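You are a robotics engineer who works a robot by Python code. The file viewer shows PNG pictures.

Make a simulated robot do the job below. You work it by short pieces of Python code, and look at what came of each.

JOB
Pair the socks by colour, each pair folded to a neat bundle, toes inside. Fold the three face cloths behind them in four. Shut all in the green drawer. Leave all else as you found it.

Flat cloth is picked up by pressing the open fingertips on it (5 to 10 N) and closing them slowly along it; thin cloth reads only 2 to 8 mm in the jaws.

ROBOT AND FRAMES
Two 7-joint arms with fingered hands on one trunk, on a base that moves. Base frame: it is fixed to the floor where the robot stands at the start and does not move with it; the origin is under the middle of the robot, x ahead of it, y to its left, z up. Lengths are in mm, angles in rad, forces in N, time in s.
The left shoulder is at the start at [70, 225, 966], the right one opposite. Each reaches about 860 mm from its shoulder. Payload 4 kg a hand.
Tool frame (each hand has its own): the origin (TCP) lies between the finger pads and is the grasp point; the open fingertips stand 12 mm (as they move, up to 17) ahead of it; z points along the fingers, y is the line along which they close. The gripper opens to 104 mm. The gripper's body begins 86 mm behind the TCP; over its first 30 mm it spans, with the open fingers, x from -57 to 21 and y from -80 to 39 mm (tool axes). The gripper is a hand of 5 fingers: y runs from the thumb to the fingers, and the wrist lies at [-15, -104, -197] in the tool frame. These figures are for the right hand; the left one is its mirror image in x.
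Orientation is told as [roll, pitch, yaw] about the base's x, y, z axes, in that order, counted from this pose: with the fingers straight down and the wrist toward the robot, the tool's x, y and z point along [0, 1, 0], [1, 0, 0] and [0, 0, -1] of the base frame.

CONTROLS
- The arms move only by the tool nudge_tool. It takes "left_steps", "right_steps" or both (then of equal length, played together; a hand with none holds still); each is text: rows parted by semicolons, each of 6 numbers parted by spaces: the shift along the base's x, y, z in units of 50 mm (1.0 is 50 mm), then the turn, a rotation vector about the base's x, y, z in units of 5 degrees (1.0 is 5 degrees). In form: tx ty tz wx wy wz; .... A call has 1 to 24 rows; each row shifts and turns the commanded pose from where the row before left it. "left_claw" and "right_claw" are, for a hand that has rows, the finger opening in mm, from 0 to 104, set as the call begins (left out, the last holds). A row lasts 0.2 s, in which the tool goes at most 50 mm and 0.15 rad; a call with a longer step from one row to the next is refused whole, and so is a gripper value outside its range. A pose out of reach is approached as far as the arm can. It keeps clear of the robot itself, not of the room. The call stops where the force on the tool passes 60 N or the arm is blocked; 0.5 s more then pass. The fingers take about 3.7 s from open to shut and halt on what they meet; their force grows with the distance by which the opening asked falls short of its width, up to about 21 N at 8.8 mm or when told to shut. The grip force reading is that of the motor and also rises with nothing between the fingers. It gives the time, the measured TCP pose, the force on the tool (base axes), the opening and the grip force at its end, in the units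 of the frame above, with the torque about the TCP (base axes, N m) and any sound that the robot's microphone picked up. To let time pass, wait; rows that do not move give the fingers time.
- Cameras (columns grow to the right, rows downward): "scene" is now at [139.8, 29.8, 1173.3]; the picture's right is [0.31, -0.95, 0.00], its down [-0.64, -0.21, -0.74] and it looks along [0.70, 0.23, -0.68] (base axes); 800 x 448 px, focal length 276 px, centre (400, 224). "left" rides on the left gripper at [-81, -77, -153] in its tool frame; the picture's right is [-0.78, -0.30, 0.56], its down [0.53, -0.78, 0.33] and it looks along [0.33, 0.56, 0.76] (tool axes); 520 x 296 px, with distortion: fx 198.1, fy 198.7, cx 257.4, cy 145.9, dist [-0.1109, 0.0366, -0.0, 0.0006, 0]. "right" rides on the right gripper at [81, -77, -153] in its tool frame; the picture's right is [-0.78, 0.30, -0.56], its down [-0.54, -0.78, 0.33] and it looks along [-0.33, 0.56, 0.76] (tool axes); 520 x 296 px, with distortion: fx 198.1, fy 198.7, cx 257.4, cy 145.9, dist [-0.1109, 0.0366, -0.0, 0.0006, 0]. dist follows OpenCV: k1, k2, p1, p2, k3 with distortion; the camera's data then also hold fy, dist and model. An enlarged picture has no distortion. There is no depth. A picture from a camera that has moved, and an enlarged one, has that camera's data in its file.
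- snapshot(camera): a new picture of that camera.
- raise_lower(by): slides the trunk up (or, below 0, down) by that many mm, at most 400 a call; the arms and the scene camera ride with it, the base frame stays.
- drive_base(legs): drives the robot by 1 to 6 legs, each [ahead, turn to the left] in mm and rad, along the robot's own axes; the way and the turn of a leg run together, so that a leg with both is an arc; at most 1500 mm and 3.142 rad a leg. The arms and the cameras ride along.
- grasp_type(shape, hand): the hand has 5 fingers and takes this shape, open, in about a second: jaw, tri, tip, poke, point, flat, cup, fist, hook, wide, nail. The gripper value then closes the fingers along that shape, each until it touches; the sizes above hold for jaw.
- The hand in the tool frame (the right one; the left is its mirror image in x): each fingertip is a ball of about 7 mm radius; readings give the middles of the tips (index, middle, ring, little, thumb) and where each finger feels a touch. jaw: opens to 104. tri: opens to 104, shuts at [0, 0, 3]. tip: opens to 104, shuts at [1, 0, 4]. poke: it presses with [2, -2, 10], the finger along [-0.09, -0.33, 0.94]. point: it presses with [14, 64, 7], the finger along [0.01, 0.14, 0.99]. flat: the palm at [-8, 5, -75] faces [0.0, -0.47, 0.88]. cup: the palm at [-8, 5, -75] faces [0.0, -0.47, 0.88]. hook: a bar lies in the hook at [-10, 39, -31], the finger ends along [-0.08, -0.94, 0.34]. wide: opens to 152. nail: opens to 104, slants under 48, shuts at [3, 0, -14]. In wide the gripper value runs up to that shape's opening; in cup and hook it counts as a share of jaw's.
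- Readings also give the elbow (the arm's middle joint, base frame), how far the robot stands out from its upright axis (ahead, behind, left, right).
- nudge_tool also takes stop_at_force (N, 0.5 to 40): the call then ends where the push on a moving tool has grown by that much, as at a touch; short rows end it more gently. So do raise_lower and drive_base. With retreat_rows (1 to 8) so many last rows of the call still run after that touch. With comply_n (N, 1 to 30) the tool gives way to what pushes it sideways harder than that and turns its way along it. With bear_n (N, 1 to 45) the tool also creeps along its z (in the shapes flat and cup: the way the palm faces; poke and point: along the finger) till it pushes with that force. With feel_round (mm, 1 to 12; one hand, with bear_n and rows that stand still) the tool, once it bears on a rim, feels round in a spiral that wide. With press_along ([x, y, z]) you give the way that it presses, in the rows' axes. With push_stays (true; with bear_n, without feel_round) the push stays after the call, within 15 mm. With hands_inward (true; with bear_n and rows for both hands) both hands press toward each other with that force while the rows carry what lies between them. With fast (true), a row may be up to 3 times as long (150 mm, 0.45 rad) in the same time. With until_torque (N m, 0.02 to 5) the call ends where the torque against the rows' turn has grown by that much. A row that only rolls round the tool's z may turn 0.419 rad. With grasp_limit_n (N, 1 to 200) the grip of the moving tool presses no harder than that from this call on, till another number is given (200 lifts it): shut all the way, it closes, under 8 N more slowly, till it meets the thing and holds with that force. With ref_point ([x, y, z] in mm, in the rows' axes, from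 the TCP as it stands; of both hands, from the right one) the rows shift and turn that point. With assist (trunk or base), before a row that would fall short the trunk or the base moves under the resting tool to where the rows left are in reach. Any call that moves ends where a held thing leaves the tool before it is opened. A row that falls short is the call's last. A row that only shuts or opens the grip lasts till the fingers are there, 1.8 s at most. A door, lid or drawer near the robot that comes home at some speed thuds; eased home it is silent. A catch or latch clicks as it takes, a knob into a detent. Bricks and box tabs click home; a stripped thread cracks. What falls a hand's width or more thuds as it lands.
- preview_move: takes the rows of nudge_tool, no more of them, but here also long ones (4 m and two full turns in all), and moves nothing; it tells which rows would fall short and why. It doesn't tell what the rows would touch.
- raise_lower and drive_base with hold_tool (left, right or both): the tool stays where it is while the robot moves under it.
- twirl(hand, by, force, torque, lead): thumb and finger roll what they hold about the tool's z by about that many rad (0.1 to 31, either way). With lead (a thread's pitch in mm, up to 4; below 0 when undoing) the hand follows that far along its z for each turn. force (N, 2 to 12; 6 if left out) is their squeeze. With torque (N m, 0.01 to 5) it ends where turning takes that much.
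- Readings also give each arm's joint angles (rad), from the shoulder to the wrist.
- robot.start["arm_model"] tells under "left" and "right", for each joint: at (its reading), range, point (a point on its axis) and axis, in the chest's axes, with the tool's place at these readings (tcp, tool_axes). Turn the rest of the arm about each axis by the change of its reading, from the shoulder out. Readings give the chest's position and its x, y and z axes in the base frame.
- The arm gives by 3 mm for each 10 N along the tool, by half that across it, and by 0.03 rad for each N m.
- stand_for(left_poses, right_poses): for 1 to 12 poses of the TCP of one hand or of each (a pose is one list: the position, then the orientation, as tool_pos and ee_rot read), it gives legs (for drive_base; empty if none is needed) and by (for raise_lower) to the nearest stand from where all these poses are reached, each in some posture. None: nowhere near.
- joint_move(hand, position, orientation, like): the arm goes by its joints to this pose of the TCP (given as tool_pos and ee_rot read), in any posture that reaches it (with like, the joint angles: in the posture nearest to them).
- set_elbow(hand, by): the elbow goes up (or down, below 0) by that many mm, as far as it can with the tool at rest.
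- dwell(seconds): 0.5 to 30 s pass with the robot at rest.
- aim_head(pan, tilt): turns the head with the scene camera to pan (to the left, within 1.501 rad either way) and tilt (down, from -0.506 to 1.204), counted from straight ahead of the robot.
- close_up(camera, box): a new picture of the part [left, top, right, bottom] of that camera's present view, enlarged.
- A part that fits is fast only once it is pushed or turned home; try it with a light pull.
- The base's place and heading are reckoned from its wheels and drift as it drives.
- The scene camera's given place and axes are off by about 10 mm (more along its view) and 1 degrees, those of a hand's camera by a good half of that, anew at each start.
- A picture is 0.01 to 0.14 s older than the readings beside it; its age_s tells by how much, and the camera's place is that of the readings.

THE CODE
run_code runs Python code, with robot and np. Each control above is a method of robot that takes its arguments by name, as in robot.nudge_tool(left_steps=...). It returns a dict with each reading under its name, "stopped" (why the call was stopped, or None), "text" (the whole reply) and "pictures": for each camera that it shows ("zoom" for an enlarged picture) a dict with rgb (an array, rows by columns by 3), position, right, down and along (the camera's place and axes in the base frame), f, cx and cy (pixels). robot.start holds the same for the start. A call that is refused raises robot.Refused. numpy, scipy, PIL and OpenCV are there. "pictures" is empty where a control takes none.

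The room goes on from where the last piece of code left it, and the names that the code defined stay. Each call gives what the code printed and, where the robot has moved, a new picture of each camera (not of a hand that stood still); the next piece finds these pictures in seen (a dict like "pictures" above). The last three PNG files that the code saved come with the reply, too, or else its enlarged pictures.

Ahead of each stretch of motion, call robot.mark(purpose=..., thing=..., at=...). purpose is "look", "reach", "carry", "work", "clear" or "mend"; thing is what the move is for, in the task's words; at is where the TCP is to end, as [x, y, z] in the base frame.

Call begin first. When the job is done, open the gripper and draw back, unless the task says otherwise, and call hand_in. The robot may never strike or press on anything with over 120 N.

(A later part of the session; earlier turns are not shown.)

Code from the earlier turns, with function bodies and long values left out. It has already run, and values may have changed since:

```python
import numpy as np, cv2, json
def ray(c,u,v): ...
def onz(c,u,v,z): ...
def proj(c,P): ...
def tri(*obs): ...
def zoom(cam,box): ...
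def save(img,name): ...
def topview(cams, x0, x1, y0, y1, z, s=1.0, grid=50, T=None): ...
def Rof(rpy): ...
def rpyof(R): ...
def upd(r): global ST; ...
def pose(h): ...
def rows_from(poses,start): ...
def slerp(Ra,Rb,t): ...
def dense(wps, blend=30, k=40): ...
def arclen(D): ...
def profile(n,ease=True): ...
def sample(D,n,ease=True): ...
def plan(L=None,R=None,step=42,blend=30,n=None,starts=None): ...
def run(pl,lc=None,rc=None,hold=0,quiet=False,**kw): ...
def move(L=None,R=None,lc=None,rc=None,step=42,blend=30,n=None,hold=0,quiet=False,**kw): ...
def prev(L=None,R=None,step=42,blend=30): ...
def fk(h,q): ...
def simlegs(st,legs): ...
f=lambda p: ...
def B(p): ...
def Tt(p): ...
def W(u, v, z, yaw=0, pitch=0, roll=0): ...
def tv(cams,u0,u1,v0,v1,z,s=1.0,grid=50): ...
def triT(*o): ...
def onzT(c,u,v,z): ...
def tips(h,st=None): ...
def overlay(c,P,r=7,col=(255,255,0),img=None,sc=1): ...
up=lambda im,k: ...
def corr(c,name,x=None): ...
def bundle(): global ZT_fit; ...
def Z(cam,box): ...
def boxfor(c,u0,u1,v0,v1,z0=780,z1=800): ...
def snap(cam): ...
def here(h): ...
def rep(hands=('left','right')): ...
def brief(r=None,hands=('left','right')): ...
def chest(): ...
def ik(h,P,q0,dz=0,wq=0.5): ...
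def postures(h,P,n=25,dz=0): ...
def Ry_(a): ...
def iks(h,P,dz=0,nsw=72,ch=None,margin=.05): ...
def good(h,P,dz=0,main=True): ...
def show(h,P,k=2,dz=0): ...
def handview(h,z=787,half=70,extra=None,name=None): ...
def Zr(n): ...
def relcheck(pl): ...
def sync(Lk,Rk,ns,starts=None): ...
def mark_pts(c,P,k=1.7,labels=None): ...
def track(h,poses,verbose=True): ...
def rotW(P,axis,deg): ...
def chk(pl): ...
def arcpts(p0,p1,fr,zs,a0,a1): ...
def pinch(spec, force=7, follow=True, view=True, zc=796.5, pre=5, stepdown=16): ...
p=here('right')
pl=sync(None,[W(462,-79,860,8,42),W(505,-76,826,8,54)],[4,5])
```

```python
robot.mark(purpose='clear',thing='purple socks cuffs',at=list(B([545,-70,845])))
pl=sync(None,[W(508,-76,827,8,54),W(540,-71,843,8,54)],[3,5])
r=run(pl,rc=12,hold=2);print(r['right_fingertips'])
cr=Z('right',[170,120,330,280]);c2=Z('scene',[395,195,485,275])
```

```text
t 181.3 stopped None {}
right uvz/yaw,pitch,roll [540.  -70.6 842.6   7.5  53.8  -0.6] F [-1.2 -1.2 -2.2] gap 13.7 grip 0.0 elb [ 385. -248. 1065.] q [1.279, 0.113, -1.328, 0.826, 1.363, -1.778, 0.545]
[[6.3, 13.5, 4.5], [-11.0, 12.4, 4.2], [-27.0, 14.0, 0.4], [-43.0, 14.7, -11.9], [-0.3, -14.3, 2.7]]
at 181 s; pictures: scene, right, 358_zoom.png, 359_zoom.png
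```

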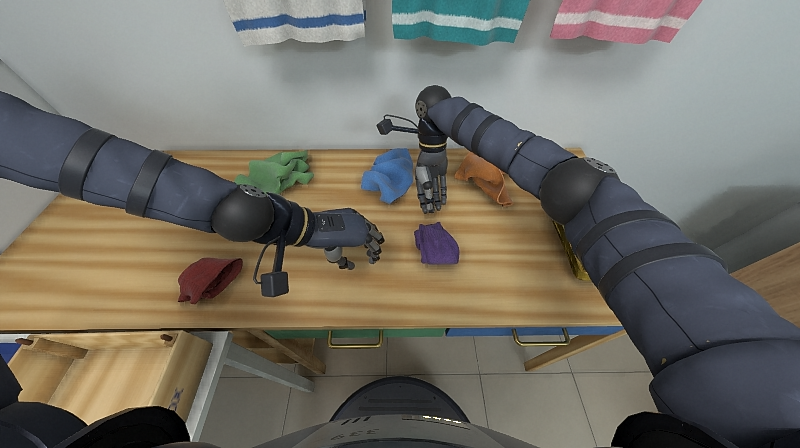

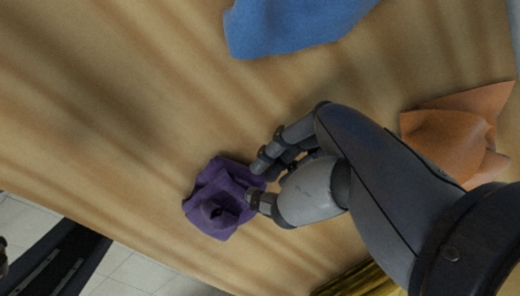

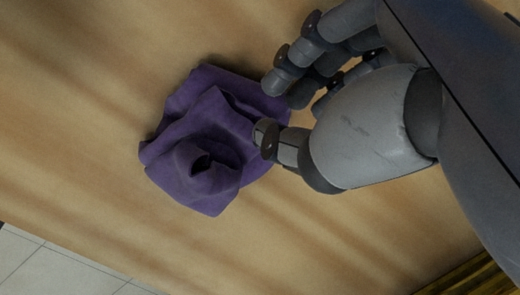

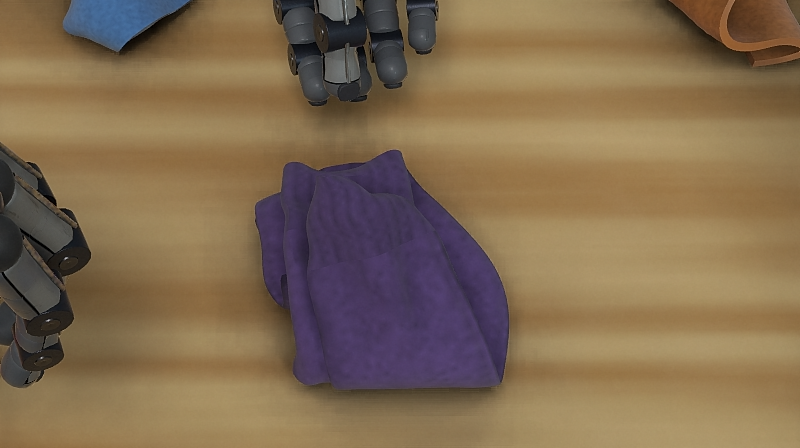

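```python
robot.mark(purpose='reach',thing='purple bundle',at=list(B([478,-80,779.5])))
pl=sync(None,[W(520,-72,868,8,30),W(478,-80,872,6,0)],[5,6])
if chk(pl):
    r=run(pl,rc=104,quiet=True)
    r=upd(robot.grasp_type(shape='wide',hand='right'));print(r['right_fingertips'])
    a,cr=handview('right',half=80);save(a,'a.png')
    save(np.hstack([tv([c2],390,570,-170,10,795,s=2.6,grid=25),tv([snap('right')],390,570,-170,10,795,s=2.6,grid=25)]),'top.png')
```

```text
right 11 max step 9.6 0.115
reach ok
[[5.8, 82.4, -13.3], [-11.2, 80.4, -10.7], [-27.8, 81.3, -15.4], [-45.3, 74.8, -34.3], [0.5, -82.5, -15.4]]
at 185 s; pictures: scene, right, a.png, top.png
```

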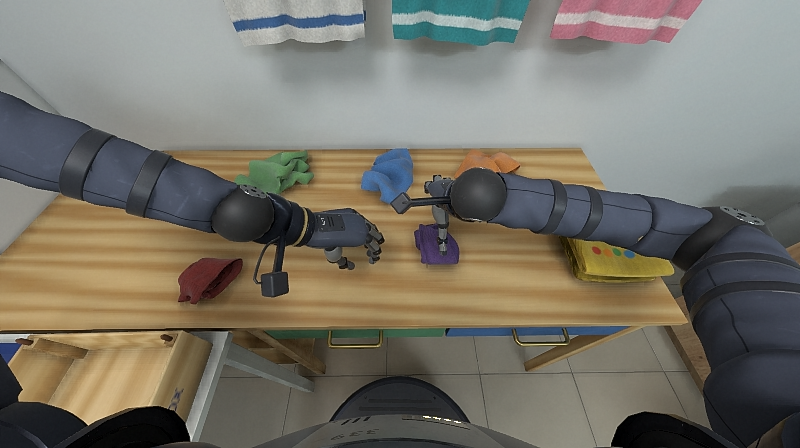

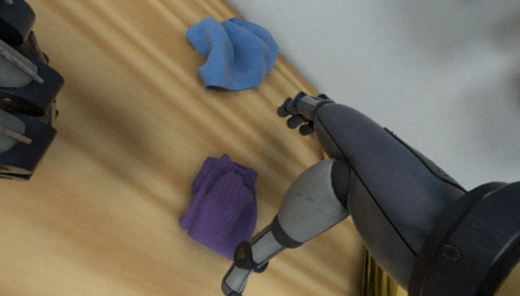

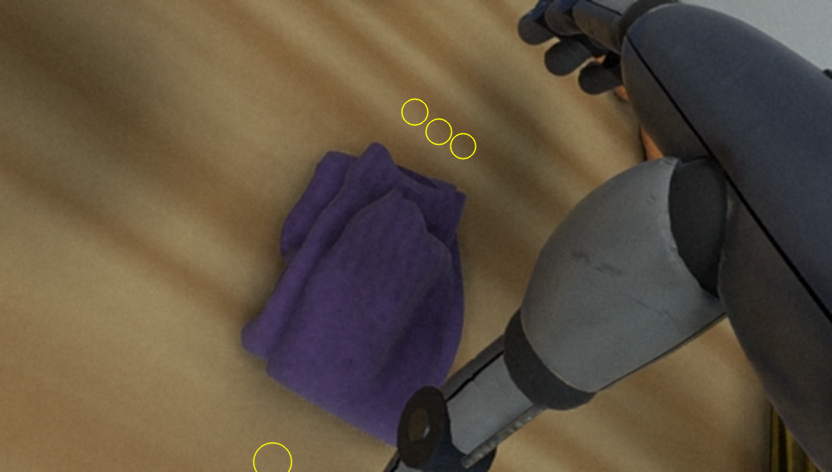

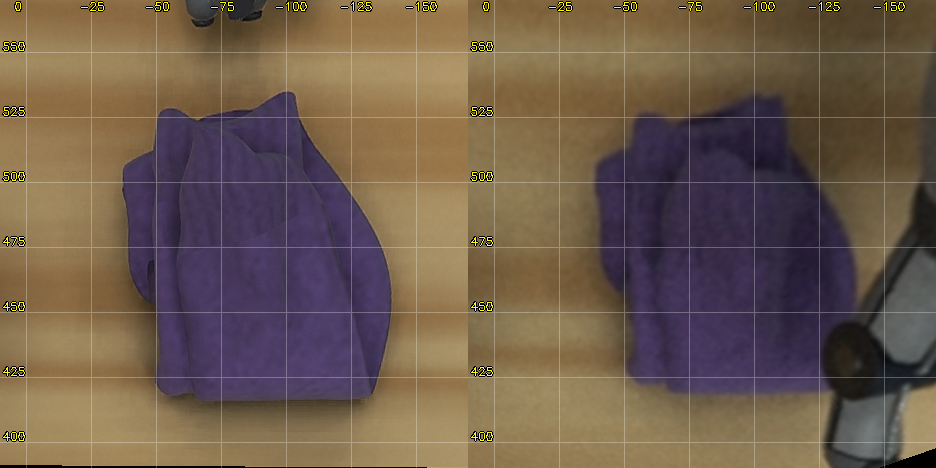

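```python
r=run(sync(None,[W(474,-79,820,6),W(474,-79,781,6)],[3,5]),rc=140,quiet=True)
zs=[784.5,788,791,793,794.5,794.5,794.5,794.5,794.5,794.5]
r=run({'right':[W(474,-79,z,6) for z in zs]},rc=80);print(r['right_fingertips'])
cr=Z('right',[150,90,340,280])
robot.mark(purpose='carry',thing='purple bundle',at=list(B([365,-305,796])))
r=run(sync(None,[W(472,-83,812,6),W(462,-100,826,7)],[3,2]),hold=1);print(r['right_fingertips'])
cr2=Z('right',[150,90,340,280]);cl=Z('left',[190,70,340,180])
```

```text
t 189.1 stopped None {}
right uvz/yaw,pitch,roll [474.2 -79.3 794.2   5.9   0.1   0.2] F [-1.1 -1.5 -0.5] gap 46.0 grip 1.4 elb [ 302. -407. 1009.] q [1.012, 0.63, -1.497, 2.051, 0.426, -1.384, 1.363]
[[5.3, 27.7, 4.2], [-11.2, 31.1, 3.0], [-26.8, 25.0, 0.2], [-42.0, 26.8, -11.8], [0.4, -29.8, 3.4]]
t 190.5 stopped None {}
right uvz/yaw,pitch,roll [462.2 -99.5 826.8   7.   -0.4  -0.2] F [ 0.4 -1.  -0.4] gap 42.6 grip 0.5 elb [ 295. -430. 1030.] q [1.065, 0.714, -1.482, 2.168, 0.482, -1.415, 1.346]
[[6.1, 25.4, 3.7], [-11.1, 27.7, 2.7], [-27.4, 21.8, 0.5], [-43.8, 24.1, -12.3], [0.4, -29.8, 3.4]]
at 191 s; pictures: scene, right, 370_zoom.png, 372_zoom.png, 373_zoom.png
```

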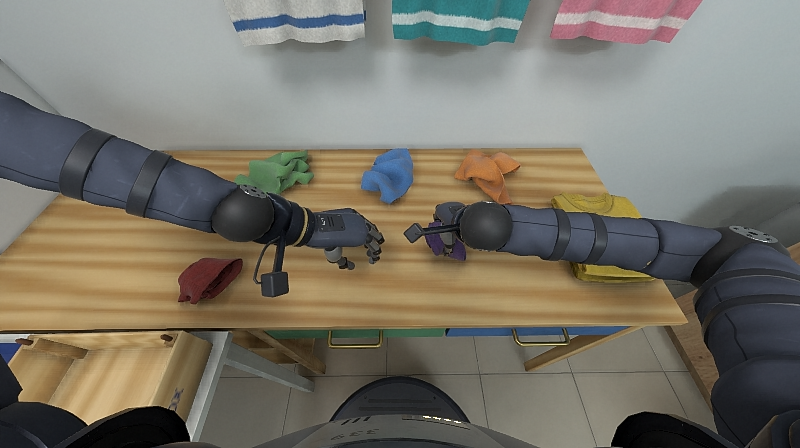

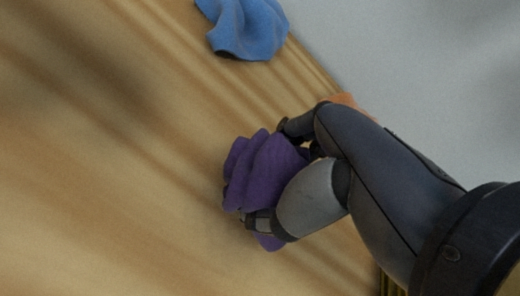

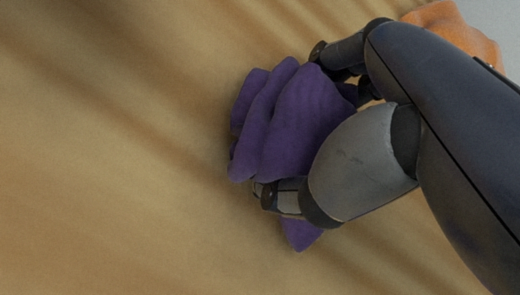

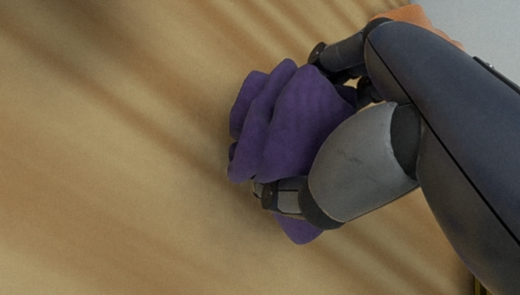

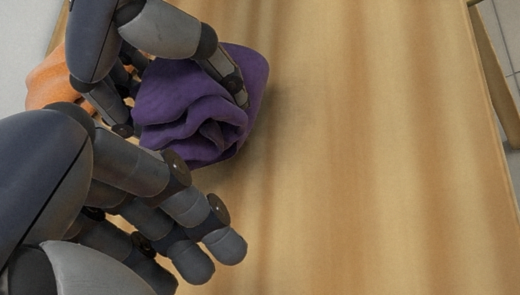

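```python
pl=sync(None,[W(405,-225,828,8),W(380,-285,812,8),W(374,-302,797,8)],[5,3,3])
track('right',pl['right'][2::4])
if chk(pl):
    r=run(pl,hold=1)
    robot.mark(purpose='clear',thing='purple bundle',at=list(B([400,-302,880])))
    r=run({'right':[W(374+du,-302,z,8) for z,du in zip((796,795,795,795,795,796,798,802,812,828,848,868,880),(0,0,0,0,0,0,0,0,2,8,18,30,40))]},rc=135,hold=1);print(r['right_fingertips'])
    c2=Z('scene',[480,225,600,325]);cr=Z('right',[130,100,350,296])
```

```text
[ 432. -165.  828.] [ 0.97  0.96 -1.42  2.31  0.48 -1.32  1.27] dq 0.25 mg 0.69 elb [ 240. -485. -113.]
[ 386. -270.  818.] [ 0.91  1.4  -1.47  2.4   0.45 -0.96  1.2 ] dq 0.43 mg 1.0 elb [ 131. -547.  -45.]
[ 374. -302.  797.] [ 0.52  1.48 -1.17  2.36  0.39 -0.83  1.16] dq 0.39 mg 1.0 elb [ 101. -552.  -38.]
right 11 max step 36.1 0.006
reach ok
t 193.3 stopped None {}
right uvz/yaw,pitch,roll [ 374.2 -301.7  796.9    8.1    0.     0.4] F [-0.7 -1.3  1. ] gap 42.6 grip 0.6 elb [  99. -554. 1125.] q [0.841, 1.489, -1.499, 2.356, 0.382, -0.805, 1.199]
t 196.3 stopped None {}
right uvz/yaw,pitch,roll [ 413.6 -302.2  880.     8.1    0.2   -0.1] F [-0.7  0.2 -0.9] gap 134.5 grip 0.0 elb [ 104. -554. 1136.] q [1.019, 1.492, -1.316, 2.372, 0.81, -0.96, 0.946]
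[[6.4, 73.9, -7.3], [-10.4, 73.9, -6.4], [-27.9, 75.2, -9.7], [-42.3, 70.0, -29.3], [0.1, -74.9, -7.2]]
at 196 s; pictures: scene, right, 378_zoom.png, 379_zoom.png
```

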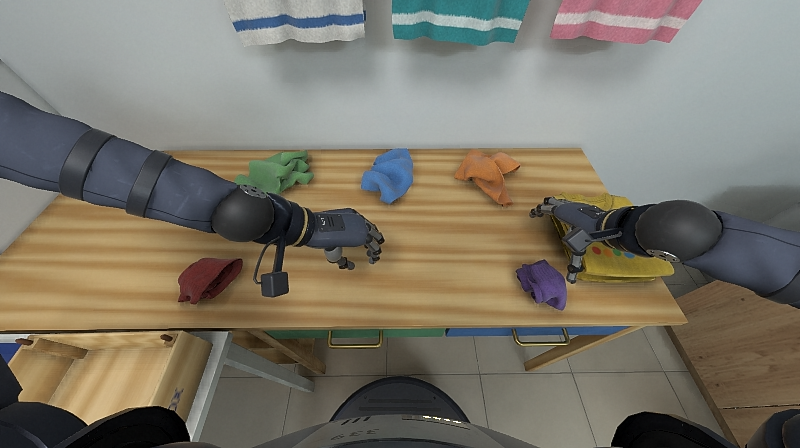

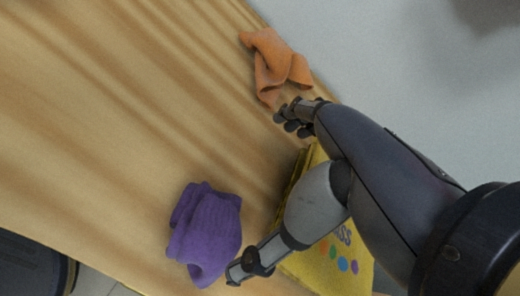

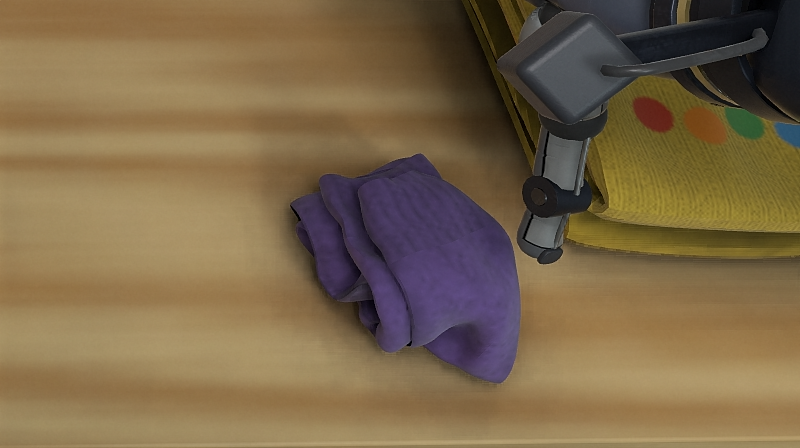

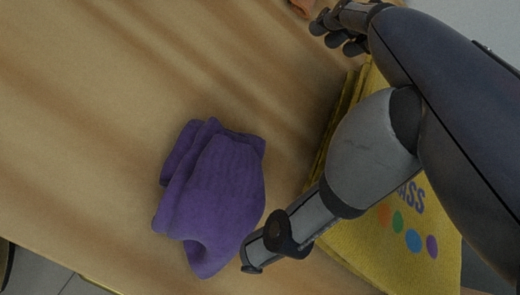

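```python
sb=Z('scene',[325,138,455,211]);so=Z('scene',[425,138,555,211]);sg_=Z('scene',[210,138,340,211])
```

```text
at 196 s; pictures: 381_zoom.png, 382_zoom.png, 383_zoom.png
```

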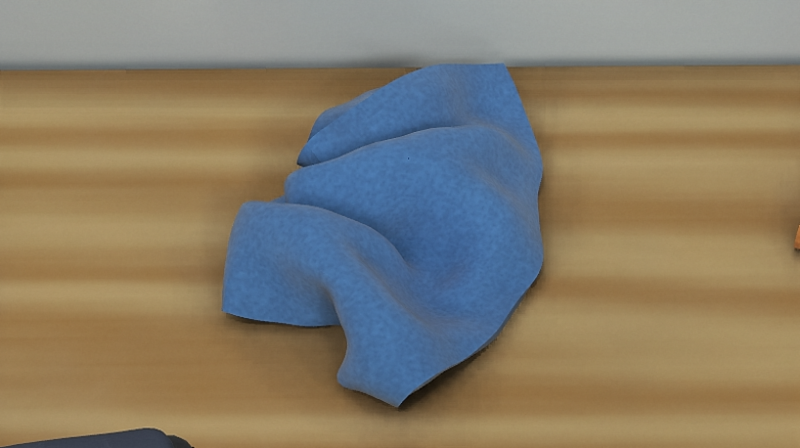

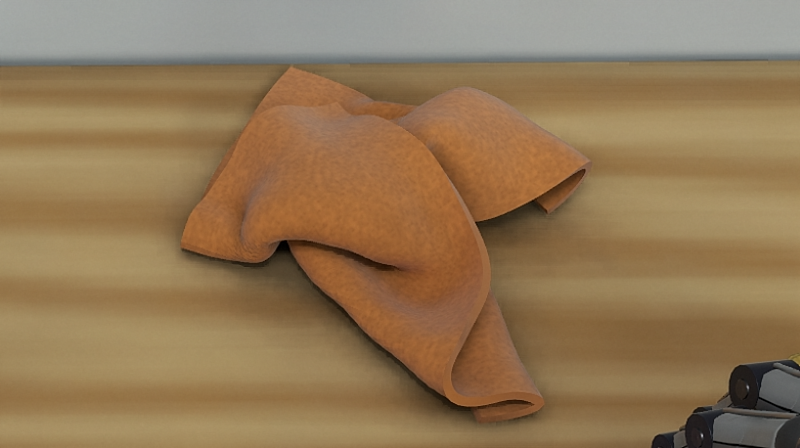

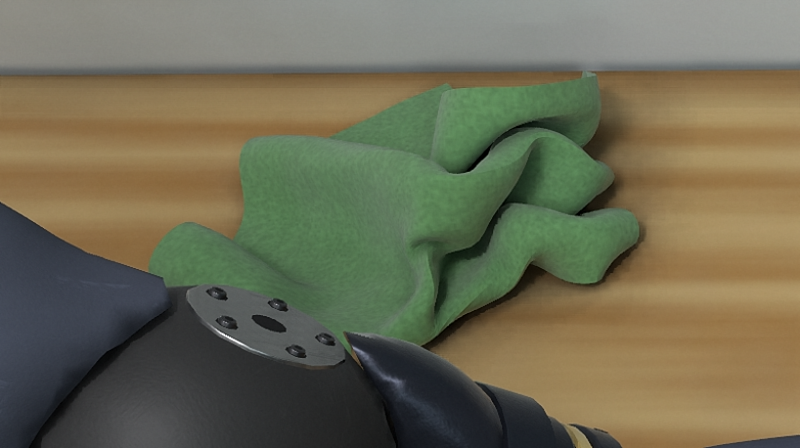

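```python
print('A',onzT(sb,222,313,783),'B',onzT(sb,398,407,783),'C',onzT(sb,504,64,783),'D',onzT(sb,297,163,783))
r=upd(robot.grasp_type(shape='jaw',hand='right'))
robot.mark(purpose='reach',thing='blue cloth corner',at=list(B([663,90,845])))
pl=sync([W(540,90,890,-56,-4),W(660,92,850,-45,-2)],[W(470,-220,890,15),W(530,-150,890,25)],[6,7])
track('left',pl['left'][2::3])
if chk(pl):
    r=run(pl,lc=36,rc=36,hold=1)
    a,cl=handview('left',half=70);cr=Z('right',[120,30,330,170]);save(np.vstack([a,up(cr['rgb'],1.6)]),'a.png')
```

```text
A [658.2 104.6 783. ] B [602.3  23.8 783. ] C [831.9 -27.3 783. ] D [757.8  75.6 783. ]
[441.  79. 890.] [ 2.1   0.68 -2.52  2.15  0.95 -0.15  0.78] dq 0.57 mg 0.04 elb [306. 423. 120.]
[540.  90. 890.] [ 1.83  0.73 -2.15  1.83  1.56 -0.42  0.14] dq 0.65 mg 0.41 elb [321. 433.  55.]
[608.  92. 874.] [ 1.73  0.62 -2.09  1.56  1.68 -0.46  0.05] dq 0.27 mg 0.48 elb [347. 402.  35.]
[656.  92. 852.] [ 1.64  0.52 -2.05  1.33  1.77 -0.48 -0.04] dq 0.23 mg 0.52 elb [366. 372.  11.]
left 13 max step 37.2 0.057
right 13 max step 22.1 0.033
reach ok
t 200.5 stopped None {}
left uvz/yaw,pitch,roll [660.4  91.5 850.4 -45.   -2.3   0. ] F [-2.8 -0.2 -0.8] gap 34.2 grip 0.1 elb [ 373.  360. 1173.] q [1.667, 0.492, -2.107, 1.311, 1.84, -0.44, -0.059]
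right uvz/yaw,pitch,roll [ 530.5 -150.4  889.7   24.9    0.2   -0.1] F [-0.6 -1.5  0. ] gap 36.3 grip 0.1 elb [ 278. -470. 1084.] q [1.237, 0.88, -1.379, 1.991, 0.935, -1.093, 0.738]
at 201 s; pictures: scene, right, left, a.png
```

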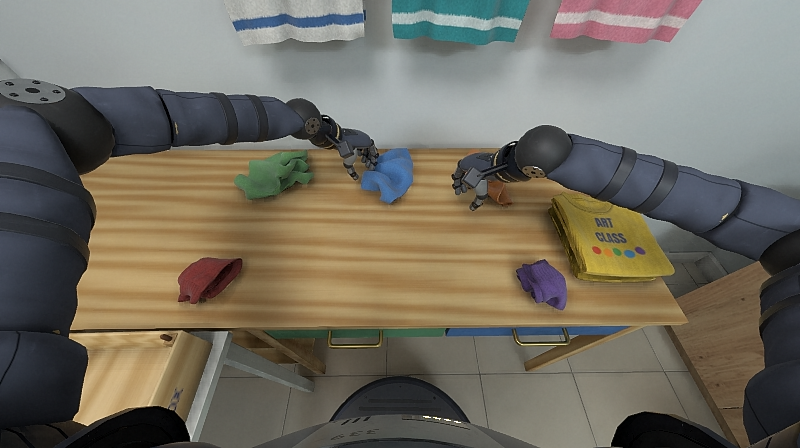

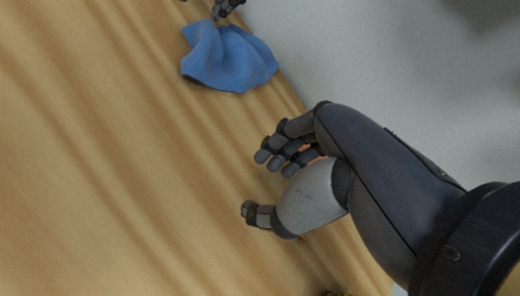

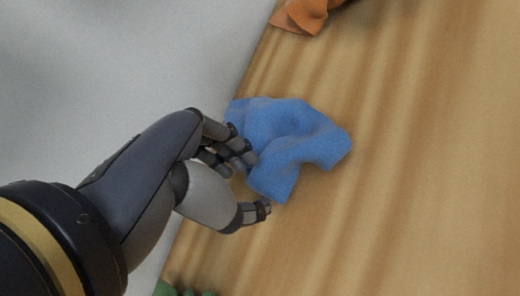

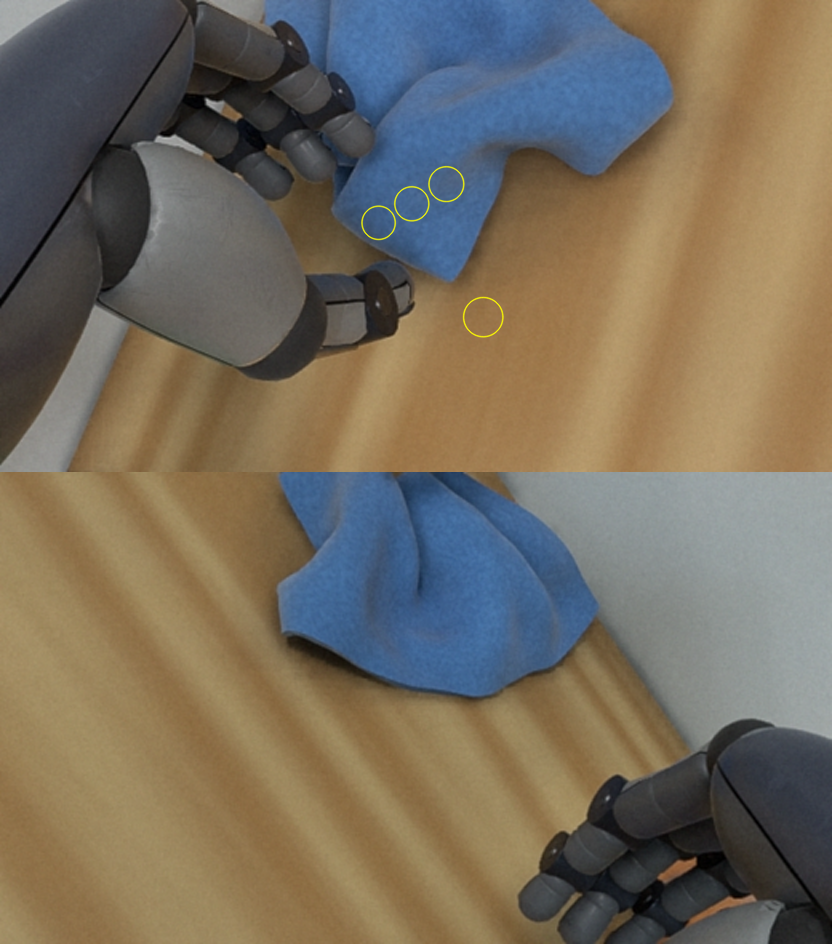

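```python
cl2=Z('left',[235,85,375,215]);cr2=Z('right',[170,15,290,105]);c2=Z('scene',[350,155,430,212])
save(np.vstack([up(cl2['rgb'],1.6),up(cr2['rgb'],1.6)]),'a.png');save(c2['rgb'],'b.png')
print(triT((sb,222,313),(cl,455/1.6,281/1.6)),triT((sb,398,407),(cr,283/1.6,163/1.6)),triT((sb,338,378),(cl,595/1.6,175/1.6)))
```

```text
(array([658.6, 103.7, 783.1]), [1.0, 1.0]) (array([600.4,  23.7, 785.5]), [0.1, 0.1]) (array([620.3,  50.2, 782. ]), [0.5, 0.5])
at 201 s; pictures: a.png, b.png
```

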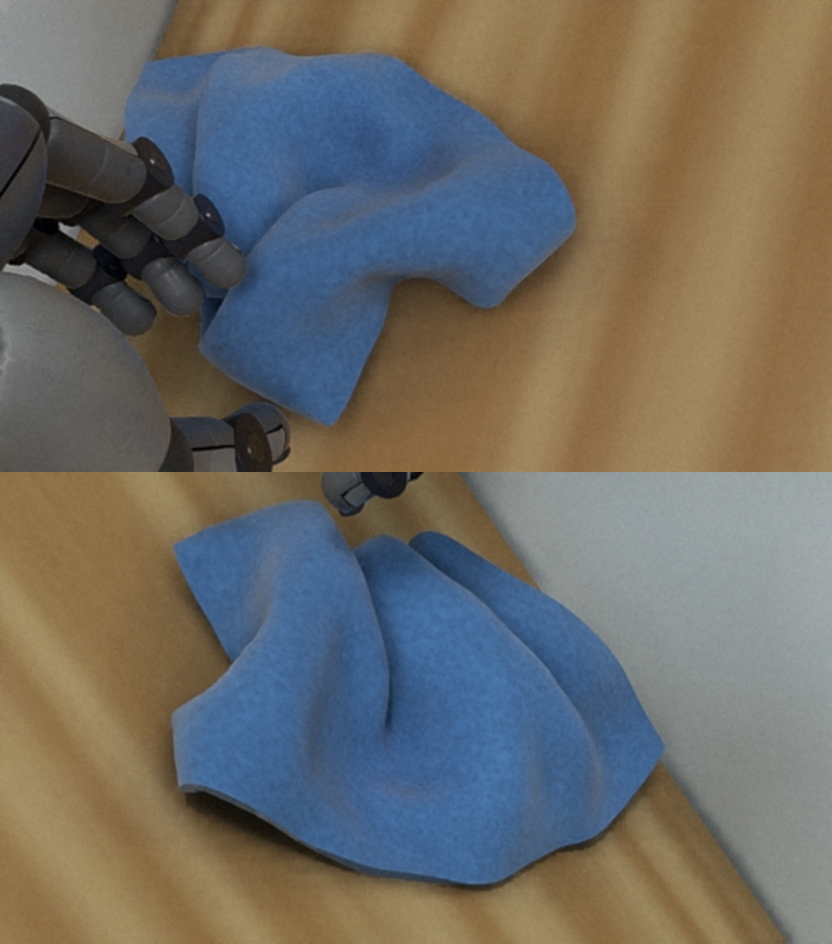

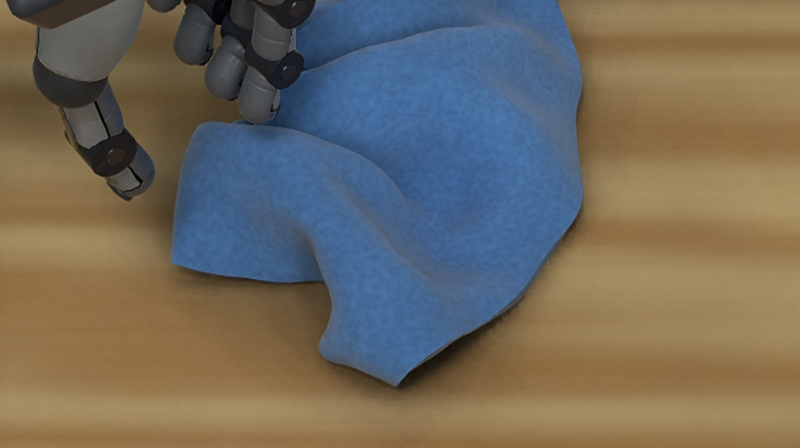

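```python
robot.mark(purpose='reach',thing='blue cloth corner',at=list(B([667,95,793])))
pinch({'left':dict(u=666.5,v=95,yaw=-47,pitch=-2,gap=34,on='fingers',z=797)})
```

```text
t 203.4 stopped None {}
left uvz/yaw,pitch,roll [666.9  94.  800.3 -47.   -2.5   0.1] F [-3.1  0.   6.5] gap 34.6 grip 0.0 elb [ 377.  351. 1130.] q [1.518, 0.463, -2.039, 1.178, 1.908, -0.421, -0.257]
t 205.5 stopped None {}
left uvz/yaw,pitch,roll [677.2  83.6 801.  -46.8  -2.2   0.1] F [-0.9  0.   8.9] gap 0.0 grip 21.0 elb [ 382.  337. 1124.] q [1.501, 0.419, -2.011, 1.11, 1.923, -0.452, -0.281]
left [[-6.6, 5.5, 5.3], [12.7, 4.3, 4.7], [27.6, 0.3, -0.5], [43.6, 1.9, -11.6], [0.3, -10.2, 3.1]] idx-thumb 17.3 mid-thumb 19.1
at 206 s; pictures: scene, left, a.png
```

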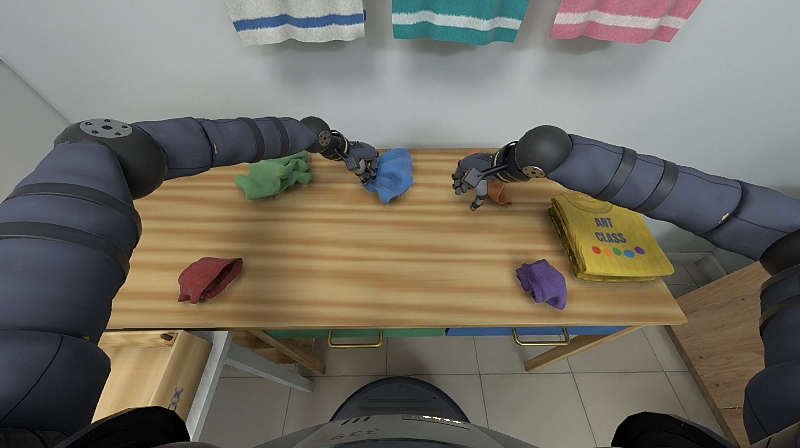

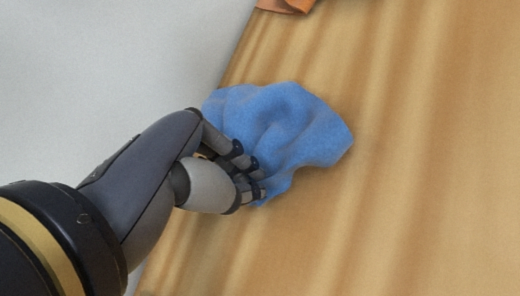

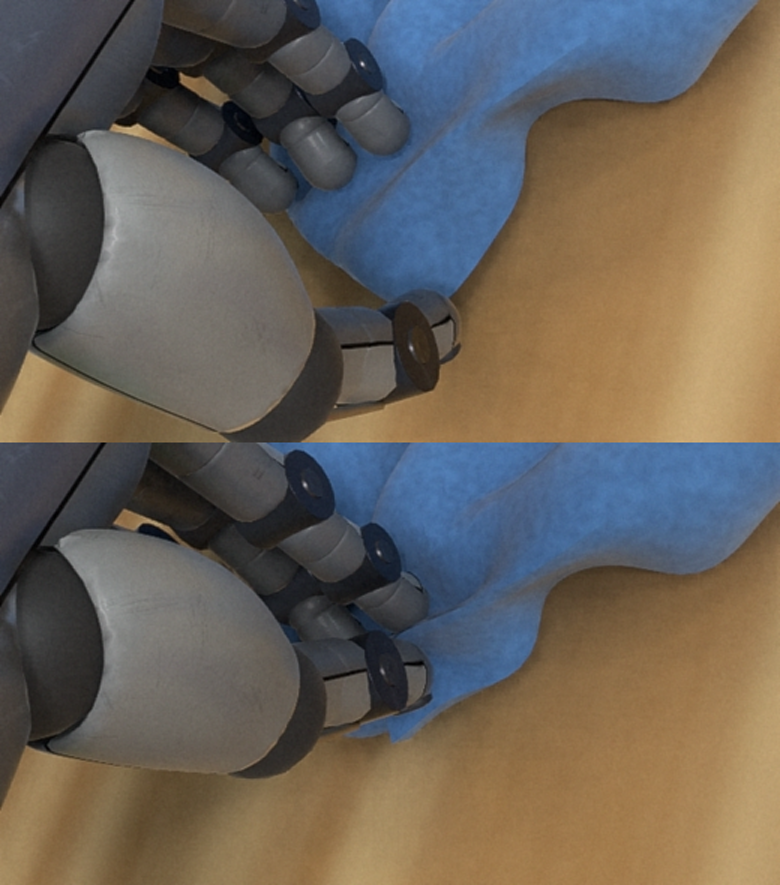

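```python
robot.mark(purpose='work',thing='blue cloth spread',at=list(B([630,190,835])))
pl=sync([W(670,96,828,-47,-2),W(632,185,840,-47,-2)],[W(540,-130,885,22),W(570,-60,865,18)],[4,6])
if chk(pl):
    r=run(pl,hold=2);print(r['left_fingertips'])
    cl=Z('left',[190,60,400,260]);cr=Z('right',[110,20,330,200]);c2=Z('scene',[310,145,440,220])
```

```text
left 10 max step 22.7 0.002
right 10 max step 17.9 0.017
reach ok
t 208.2 stopped None {}
left uvz/yaw,pitch,roll [631.5 185.2 835.  -47.4  -1.5  -0.3] F [ 1.  -0.8  0.2] gap 0.0 grip 20.8 elb [ 330.  431. 1154.] q [1.602, 0.745, -2.025, 1.405, 1.916, -0.499, -0.356]
right uvz/yaw,pitch,roll [570.8 -60.2 864.3  18.1   0.   -0.1] F [-1.  -1.4 -0.5] gap 36.3 grip 0.0 elb [ 341. -385. 1060.] q [1.227, 0.552, -1.419, 1.772, 0.763, -1.192, 0.96]
[[-6.1, 4.9, 4.8], [12.7, 4.3, 4.7], [27.6, 0.3, -0.5], [43.6, 1.9, -11.6], [0.0, -8.9, 3.8]]
at 208 s; pictures: scene, right, left, 404_zoom.png, 405_zoom.png, 406_zoom.png
```

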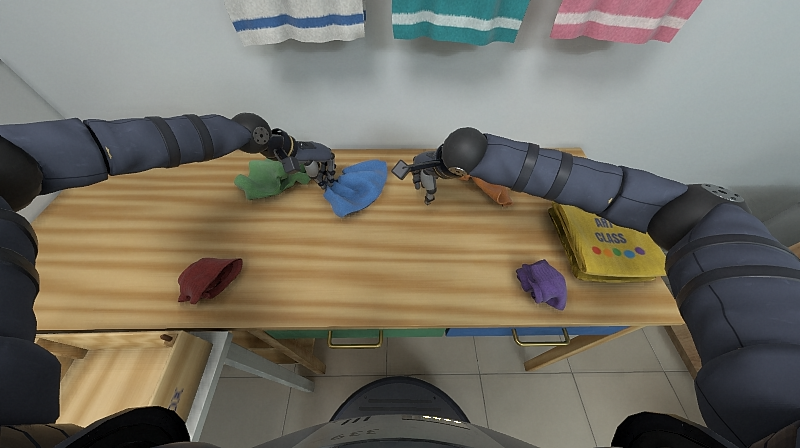

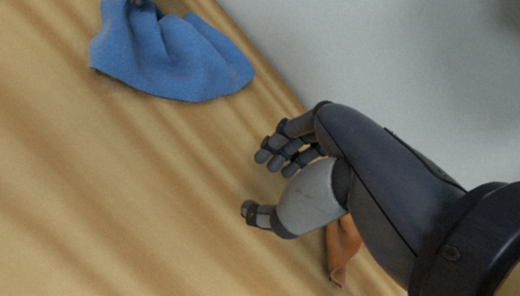

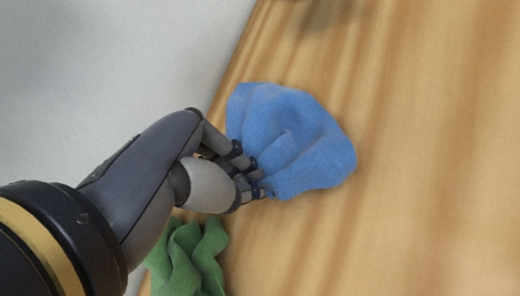

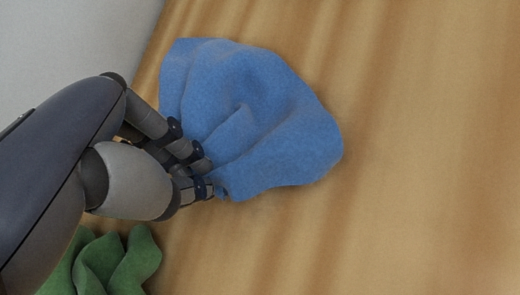

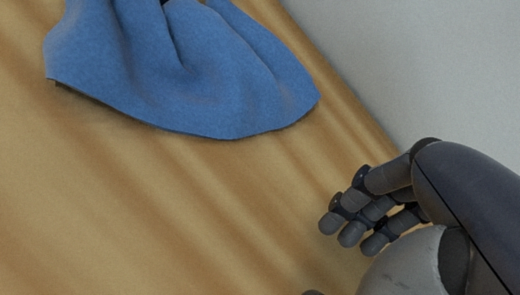

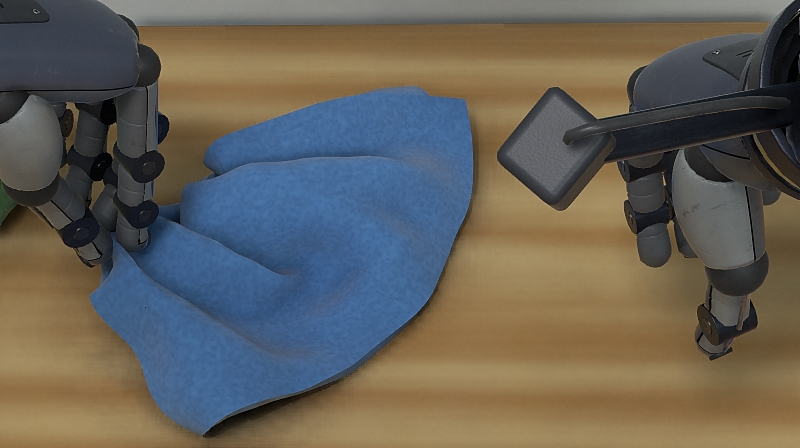

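```python
robot.mark(purpose='work',thing='blue cloth hung open',at=list(B([520,110,1080])))
pl=sync([W(600,160,930,-52,-8),W(520,110,1080,-65,-25)],[W(555,-100,875,35,-12),W(520,-150,900,60,-35)],[5,7])
track('left',pl['left'][2::3]);track('right',pl['right'][2::3])
if chk(pl):
    r=run(pl,hold=4);print(r['left_fingertips'])
    c2=Z('scene',[250,80,450,260])
```

```text
[617. 173. 882.] [ 1.69  0.81 -2.01  1.54  1.89 -0.51 -0.31] dq 0.13 mg 0.55 elb [310. 452.  20.]
[590. 153. 953.] [ 1.77  0.91 -1.93  1.71  1.89 -0.55 -0.3 ] dq 0.17 mg 0.64 elb [283. 475.  37.]
[ 546.  125. 1036.] [ 1.87  1.03 -1.85  1.88  2.07 -0.56 -0.43] dq 0.17 mg 0.72 elb [251. 497.  49.]
[ 520.  110. 1080.] [ 1.83  1.08 -1.7   1.95  2.14 -0.59 -0.48] dq 0.14 mg 0.72 elb [238. 506.  42.]
[563. -80. 869.] [ 1.19  0.69 -1.41  1.87  0.74 -1.02  0.83] dq 0.17 mg 0.99 elb [ 319. -420.  -97.]
[ 550. -108.  878.] [ 1.15  0.89 -1.42  1.96  0.8  -0.68  0.6 ] dq 0.34 mg 1.0 elb [ 275. -469.  -87.]
[ 531. -136.  892.] [ 1.1   1.08 -1.43  1.94  1.49 -0.26 -0.24] dq 0.84 mg 1.0 elb [ 225. -507.  -76.]
[ 520. -150.  900.] [ 0.66  1.06 -0.91  1.88  2.05 -0.46 -0.98] dq 0.74 mg 0.81 elb [ 187. -505. -131.]
left 12 max step 33.7 0.071
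right 12 max step 12.5 0.112
reach ok
t 211.7 stopped None {}
left uvz/yaw,pitch,roll [ 519.7  110.6 1080.2  -64.6  -24.9   -0. ] F [-0.8  0.  -0.5] gap 0.0 grip 21.7 elb [ 243.  503. 1201.] q [1.857, 1.08, -1.731, 1.951, 2.14, -0.578, -0.469]
right uvz/yaw,pitch,roll [ 520.4 -149.8  900.1   59.5  -35.2    0.5] F [-0.9 -1.2  0.2] gap 36.3 grip 0.1 elb [ 191. -517. 1057.] q [0.876, 1.117, -1.197, 1.876, 2.309, -0.353, -1.166]
[[-5.7, 6.0, 5.0], [12.7, 4.3, 4.7], [27.6, 0.3, -0.5], [43.6, 1.9, -11.6], [0.0, -8.9, 3.8]]
at 212 s; pictures: scene, right, left, 410_zoom.png
```

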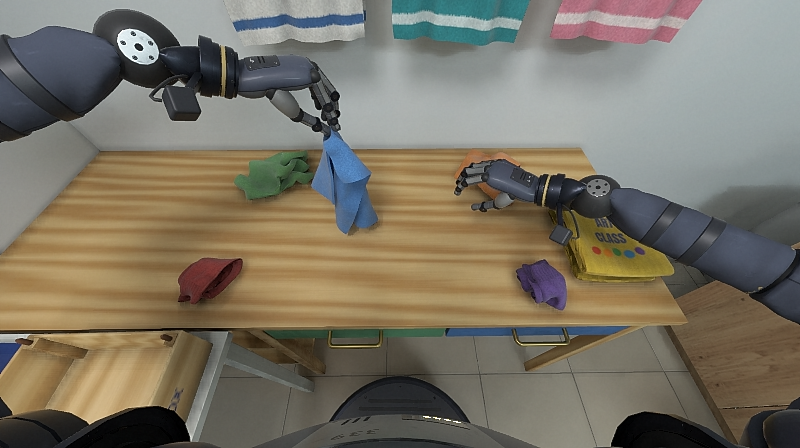

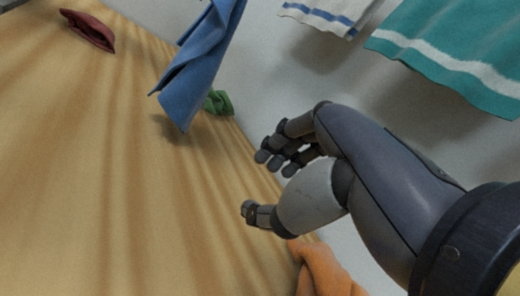

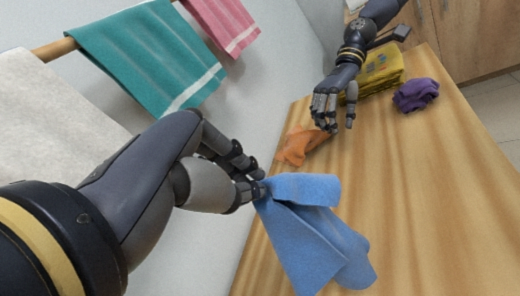

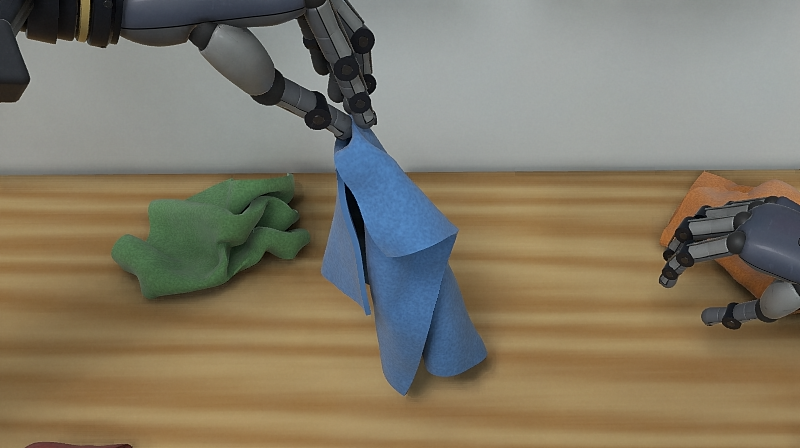

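```python
c2=Z('scene',[290,120,400,240]);cr=Z('right',[120,0,280,145]);cl=Z('left',[225,155,405,296])
save(c2['rgb'],'a.png');save(up(cr['rgb'],2),'b.png');save(up(cl['rgb'],2),'c.png')
```

```text
at 215 s; pictures: a.png, b.png, c.png
```

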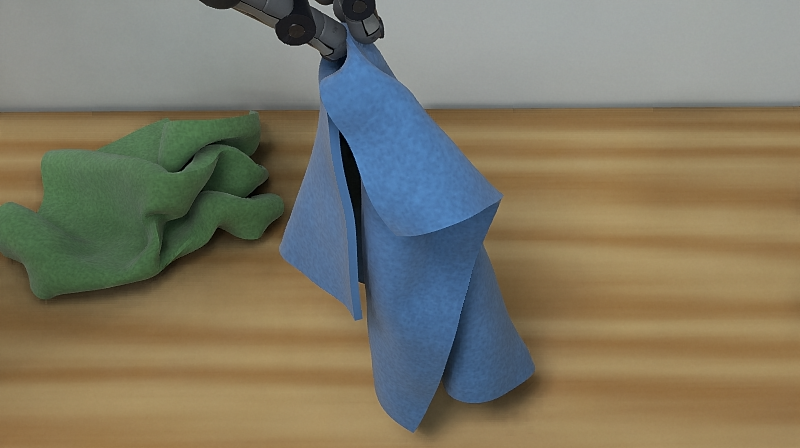

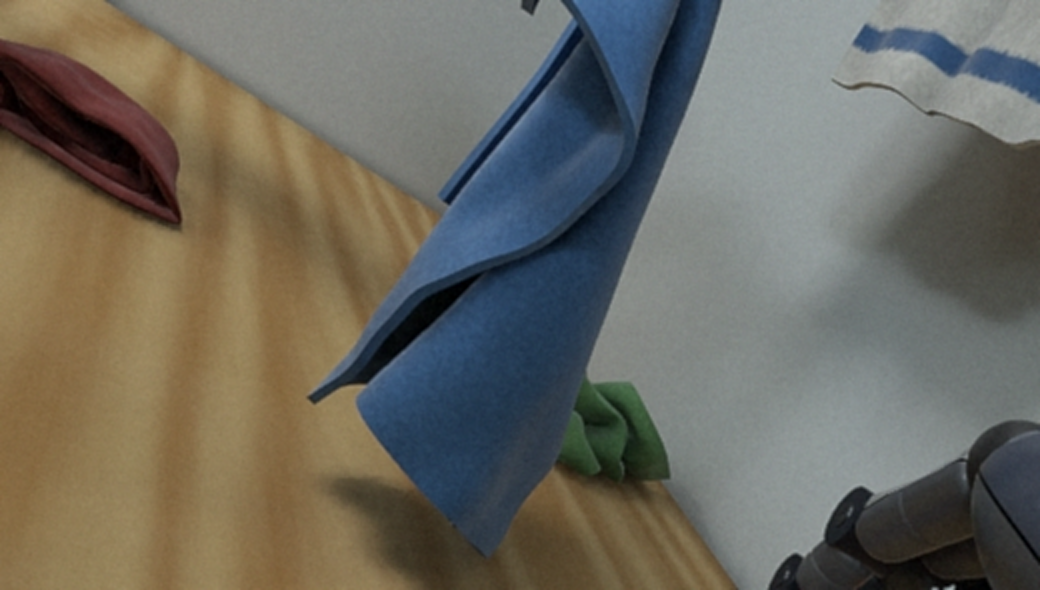

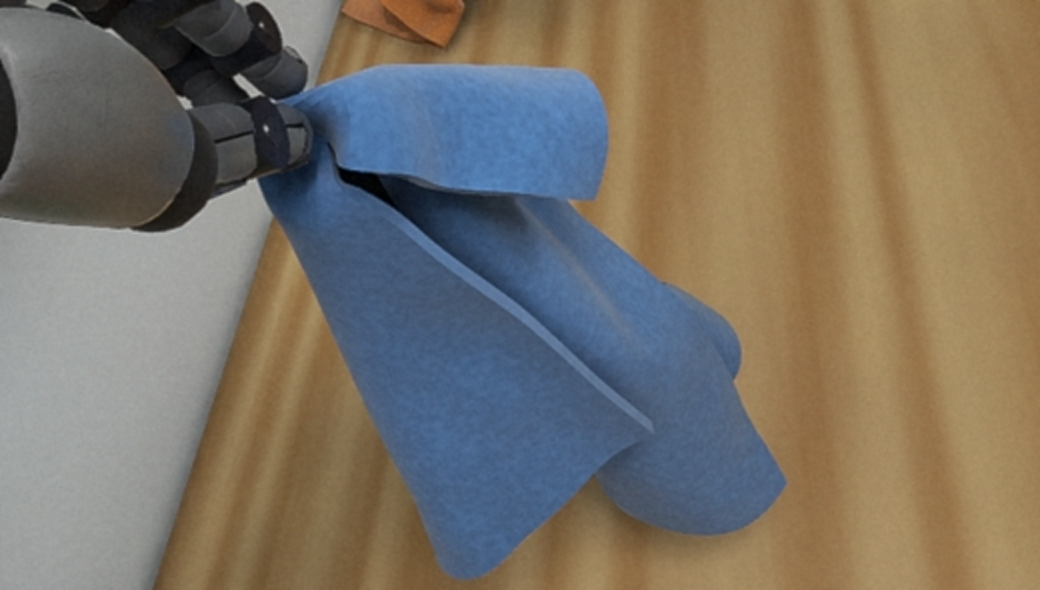

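```python
print('P',triT((c2,412,236),(cl,598/2,198/2)))
print('Q',triT((c2,361,319),(cl,652/2,430/2),(cr,442/2,200/2)))
print('R',triT((c2,414,432),(cl,786/2,483/2),(cr,312/2,402/2)))
print('S?',triT((c2,535,373),(cr,487/2,556/2)))
def curve3d(cA,ptsA,cB,ptsB,ka=1,kb=1):
    # match points of polyline A with polyline B by closest rays
    pb=np.array(ptsB,float)/kb;t=np.linspace(0,len(pb)-1,60*(len(pb)-1)+1)
    Bd=np.c_[np.interp(t,range(len(pb)),pb[:,0]),np.interp(t,range(len(pb)),pb[:,1])]
    RB=[ray(cB,*b) for b in Bd];out=[]
    for a in np.array(ptsA,float)/ka:
        o,d=ray(cA,*a);best=[]
        for j,(o2,d2) in enumerate(RB):
            n=np.cross(d,d2);best.append(abs((o2-o)@n)/np.linalg.norm(n))
        j=int(np.argmin(best));p,e=triT((cA,*a),(cB,*Bd[j]));out.append(p);print(p,e,'at',round(t[j],2))
    return np.array(out)
print('P to pinch');e1=curve3d(c2,[(412,236),(385,222),(365,190),(345,140),(325,110)],cl,[(598,198),(520,195),(440,190),(390,175),(340,168)],1,2)
print('P to R');e2=curve3d(c2,[(412,236),(440,229),(470,216),(500,196)],cl,[(598,198),(606,160),(604,110),(585,72)],1,2)
print('Q to pinch');e3=curve3d(c2,[(361,319),(356,260),(350,200),(338,150)],cl,[(652,430),(580,365),(500,295),(420,235),(345,180)],1,2)
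print('Q to S');e4=curve3d(c2,[(357,319),(320,287),(282,256)],cl,[(652,430),(600,470),(540,530),(470,578)],1,2)
```

```text
P (array([476.6,  90.5, 991.5]), [0.4, 0.4])
Q (array([487.9, 129.5, 919. ]), [1.9, 1.3, 0.6])
R (array([479.4, 114.3, 815.8]), [1.6, 1.9, 2.3])
S? (array([543.6,  42.6, 803.5]), [7.1, 7.1])
P to pinch
[477.5  90.5 991.1] [0.0, 0.0] at 0.05
[ 470.    99.6 1007.9] [0.0, 0.0] at 0.07
[ 475.5  106.8 1022.8] [0.0, 0.0] at 0.7
[ 488.8  114.2 1040.4] [0.1, 0.1] at 1.8
[ 490.4  120.  1055.9] [0.0, 0.0] at 2.58
P to R
[474.7  89.8 993.8] [0.0, 0.0] at 0.2
[ 469.9   74.8 1003.3] [0.0, 0.0] at 1.72
[ 473.7   60.6 1008. ] [0.0, 0.0] at 2.92
[ 482.8   50.  1003.6] [6.6, 6.6] at 3.0
Q to pinch
[488.5 129.5 917.5] [1.5, 1.5] at 0.0
[493.  125.8 957.9] [0.1, 0.1] at 0.93
[498.  122.4 994.9] [0.1, 0.1] at 1.9
[ 500.4  122.3 1024.6] [0.1, 0.1] at 2.72
Q to S
[487.  130.5 920.2] [2.1, 2.1] at 0.0
[472.6 140.2 960.8] [0.7, 0.7] at 0.0
[462.9 149.8 992.9] [0.0, 0.0] at 0.18
at 215 s; pictures: none, as the robot has not moved
```

```python
robot.mark(purpose='work',thing='blue cloth laid open',at=list(B([620,50,880])))
pl=sync([W(440,140,1082,-62,-25),W(445,125,1052,-60,-22),W(530,85,970,-55,-8),W(620,50,880,-50,5)],[W(510,-165,900,55,-28),W(500,-180,900,50,-20),W(490,-195,900,45,-12),W(480,-205,900,42,-5)],[5,3,5,6])
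track('left',pl['left'][2::4])
if chk(pl):
    r=run(pl,hold=3);print(r['left_fingertips'])
    c2=Z('scene',[290,160,470,300]);cr=Z('right',[40,0,300,150])
```

```text
[ 468.  130. 1081.] [ 1.98  1.23 -1.83  2.14  2.08 -0.56 -0.38] dq 0.19 mg 0.74 elb [189. 530.  46.]
[ 442.  131. 1065.] [ 2.    1.29 -1.86  2.26  1.89 -0.55 -0.18] dq 0.2 mg 0.71 elb [171. 537.  40.]
[ 490.  101. 1004.] [ 1.92  1.02 -1.94  2.12  1.59 -0.54  0.13] dq 0.31 mg 0.63 elb [249. 497.  58.]
[568.  70. 933.] [ 1.8   0.68 -1.97  1.74  1.6  -0.61  0.16] dq 0.37 mg 0.59 elb [333. 418.  53.]
[620.  50. 880.] [ 1.68  0.45 -1.97  1.39  1.71 -0.69  0.05] dq 0.35 mg 0.59 elb [374. 352.  26.]
left 19 max step 29.1 0.059
right 19 max step 6.6 0.061
reach ok
t 220.0 stopped None {}
left uvz/yaw,pitch,roll [619.8  49.6 879.9 -50.3   5.    0. ] F [ 0.3 -0.8 -2.1] gap 0.0 grip 20.9 elb [ 379.  346. 1182.] q [1.688, 0.447, -1.976, 1.393, 1.719, -0.686, 0.047]
right uvz/yaw,pitch,roll [ 480.1 -204.8  899.7   42.4   -5.2   -0.3] F [0.  0.3 0.7] gap 36.3 grip 0.2 elb [ 199. -529. 1139.] q [1.473, 1.204, -1.689, 2.128, 1.229, -0.695, 0.288]
[[-5.7, 6.0, 5.0], [11.6, 4.1, 5.1], [27.6, 0.3, -0.5], [43.6, 1.9, -11.6], [0.0, -8.9, 3.8]]
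at 220 s; pictures: scene, right, left, 417_zoom.png, 418_zoom.png
```

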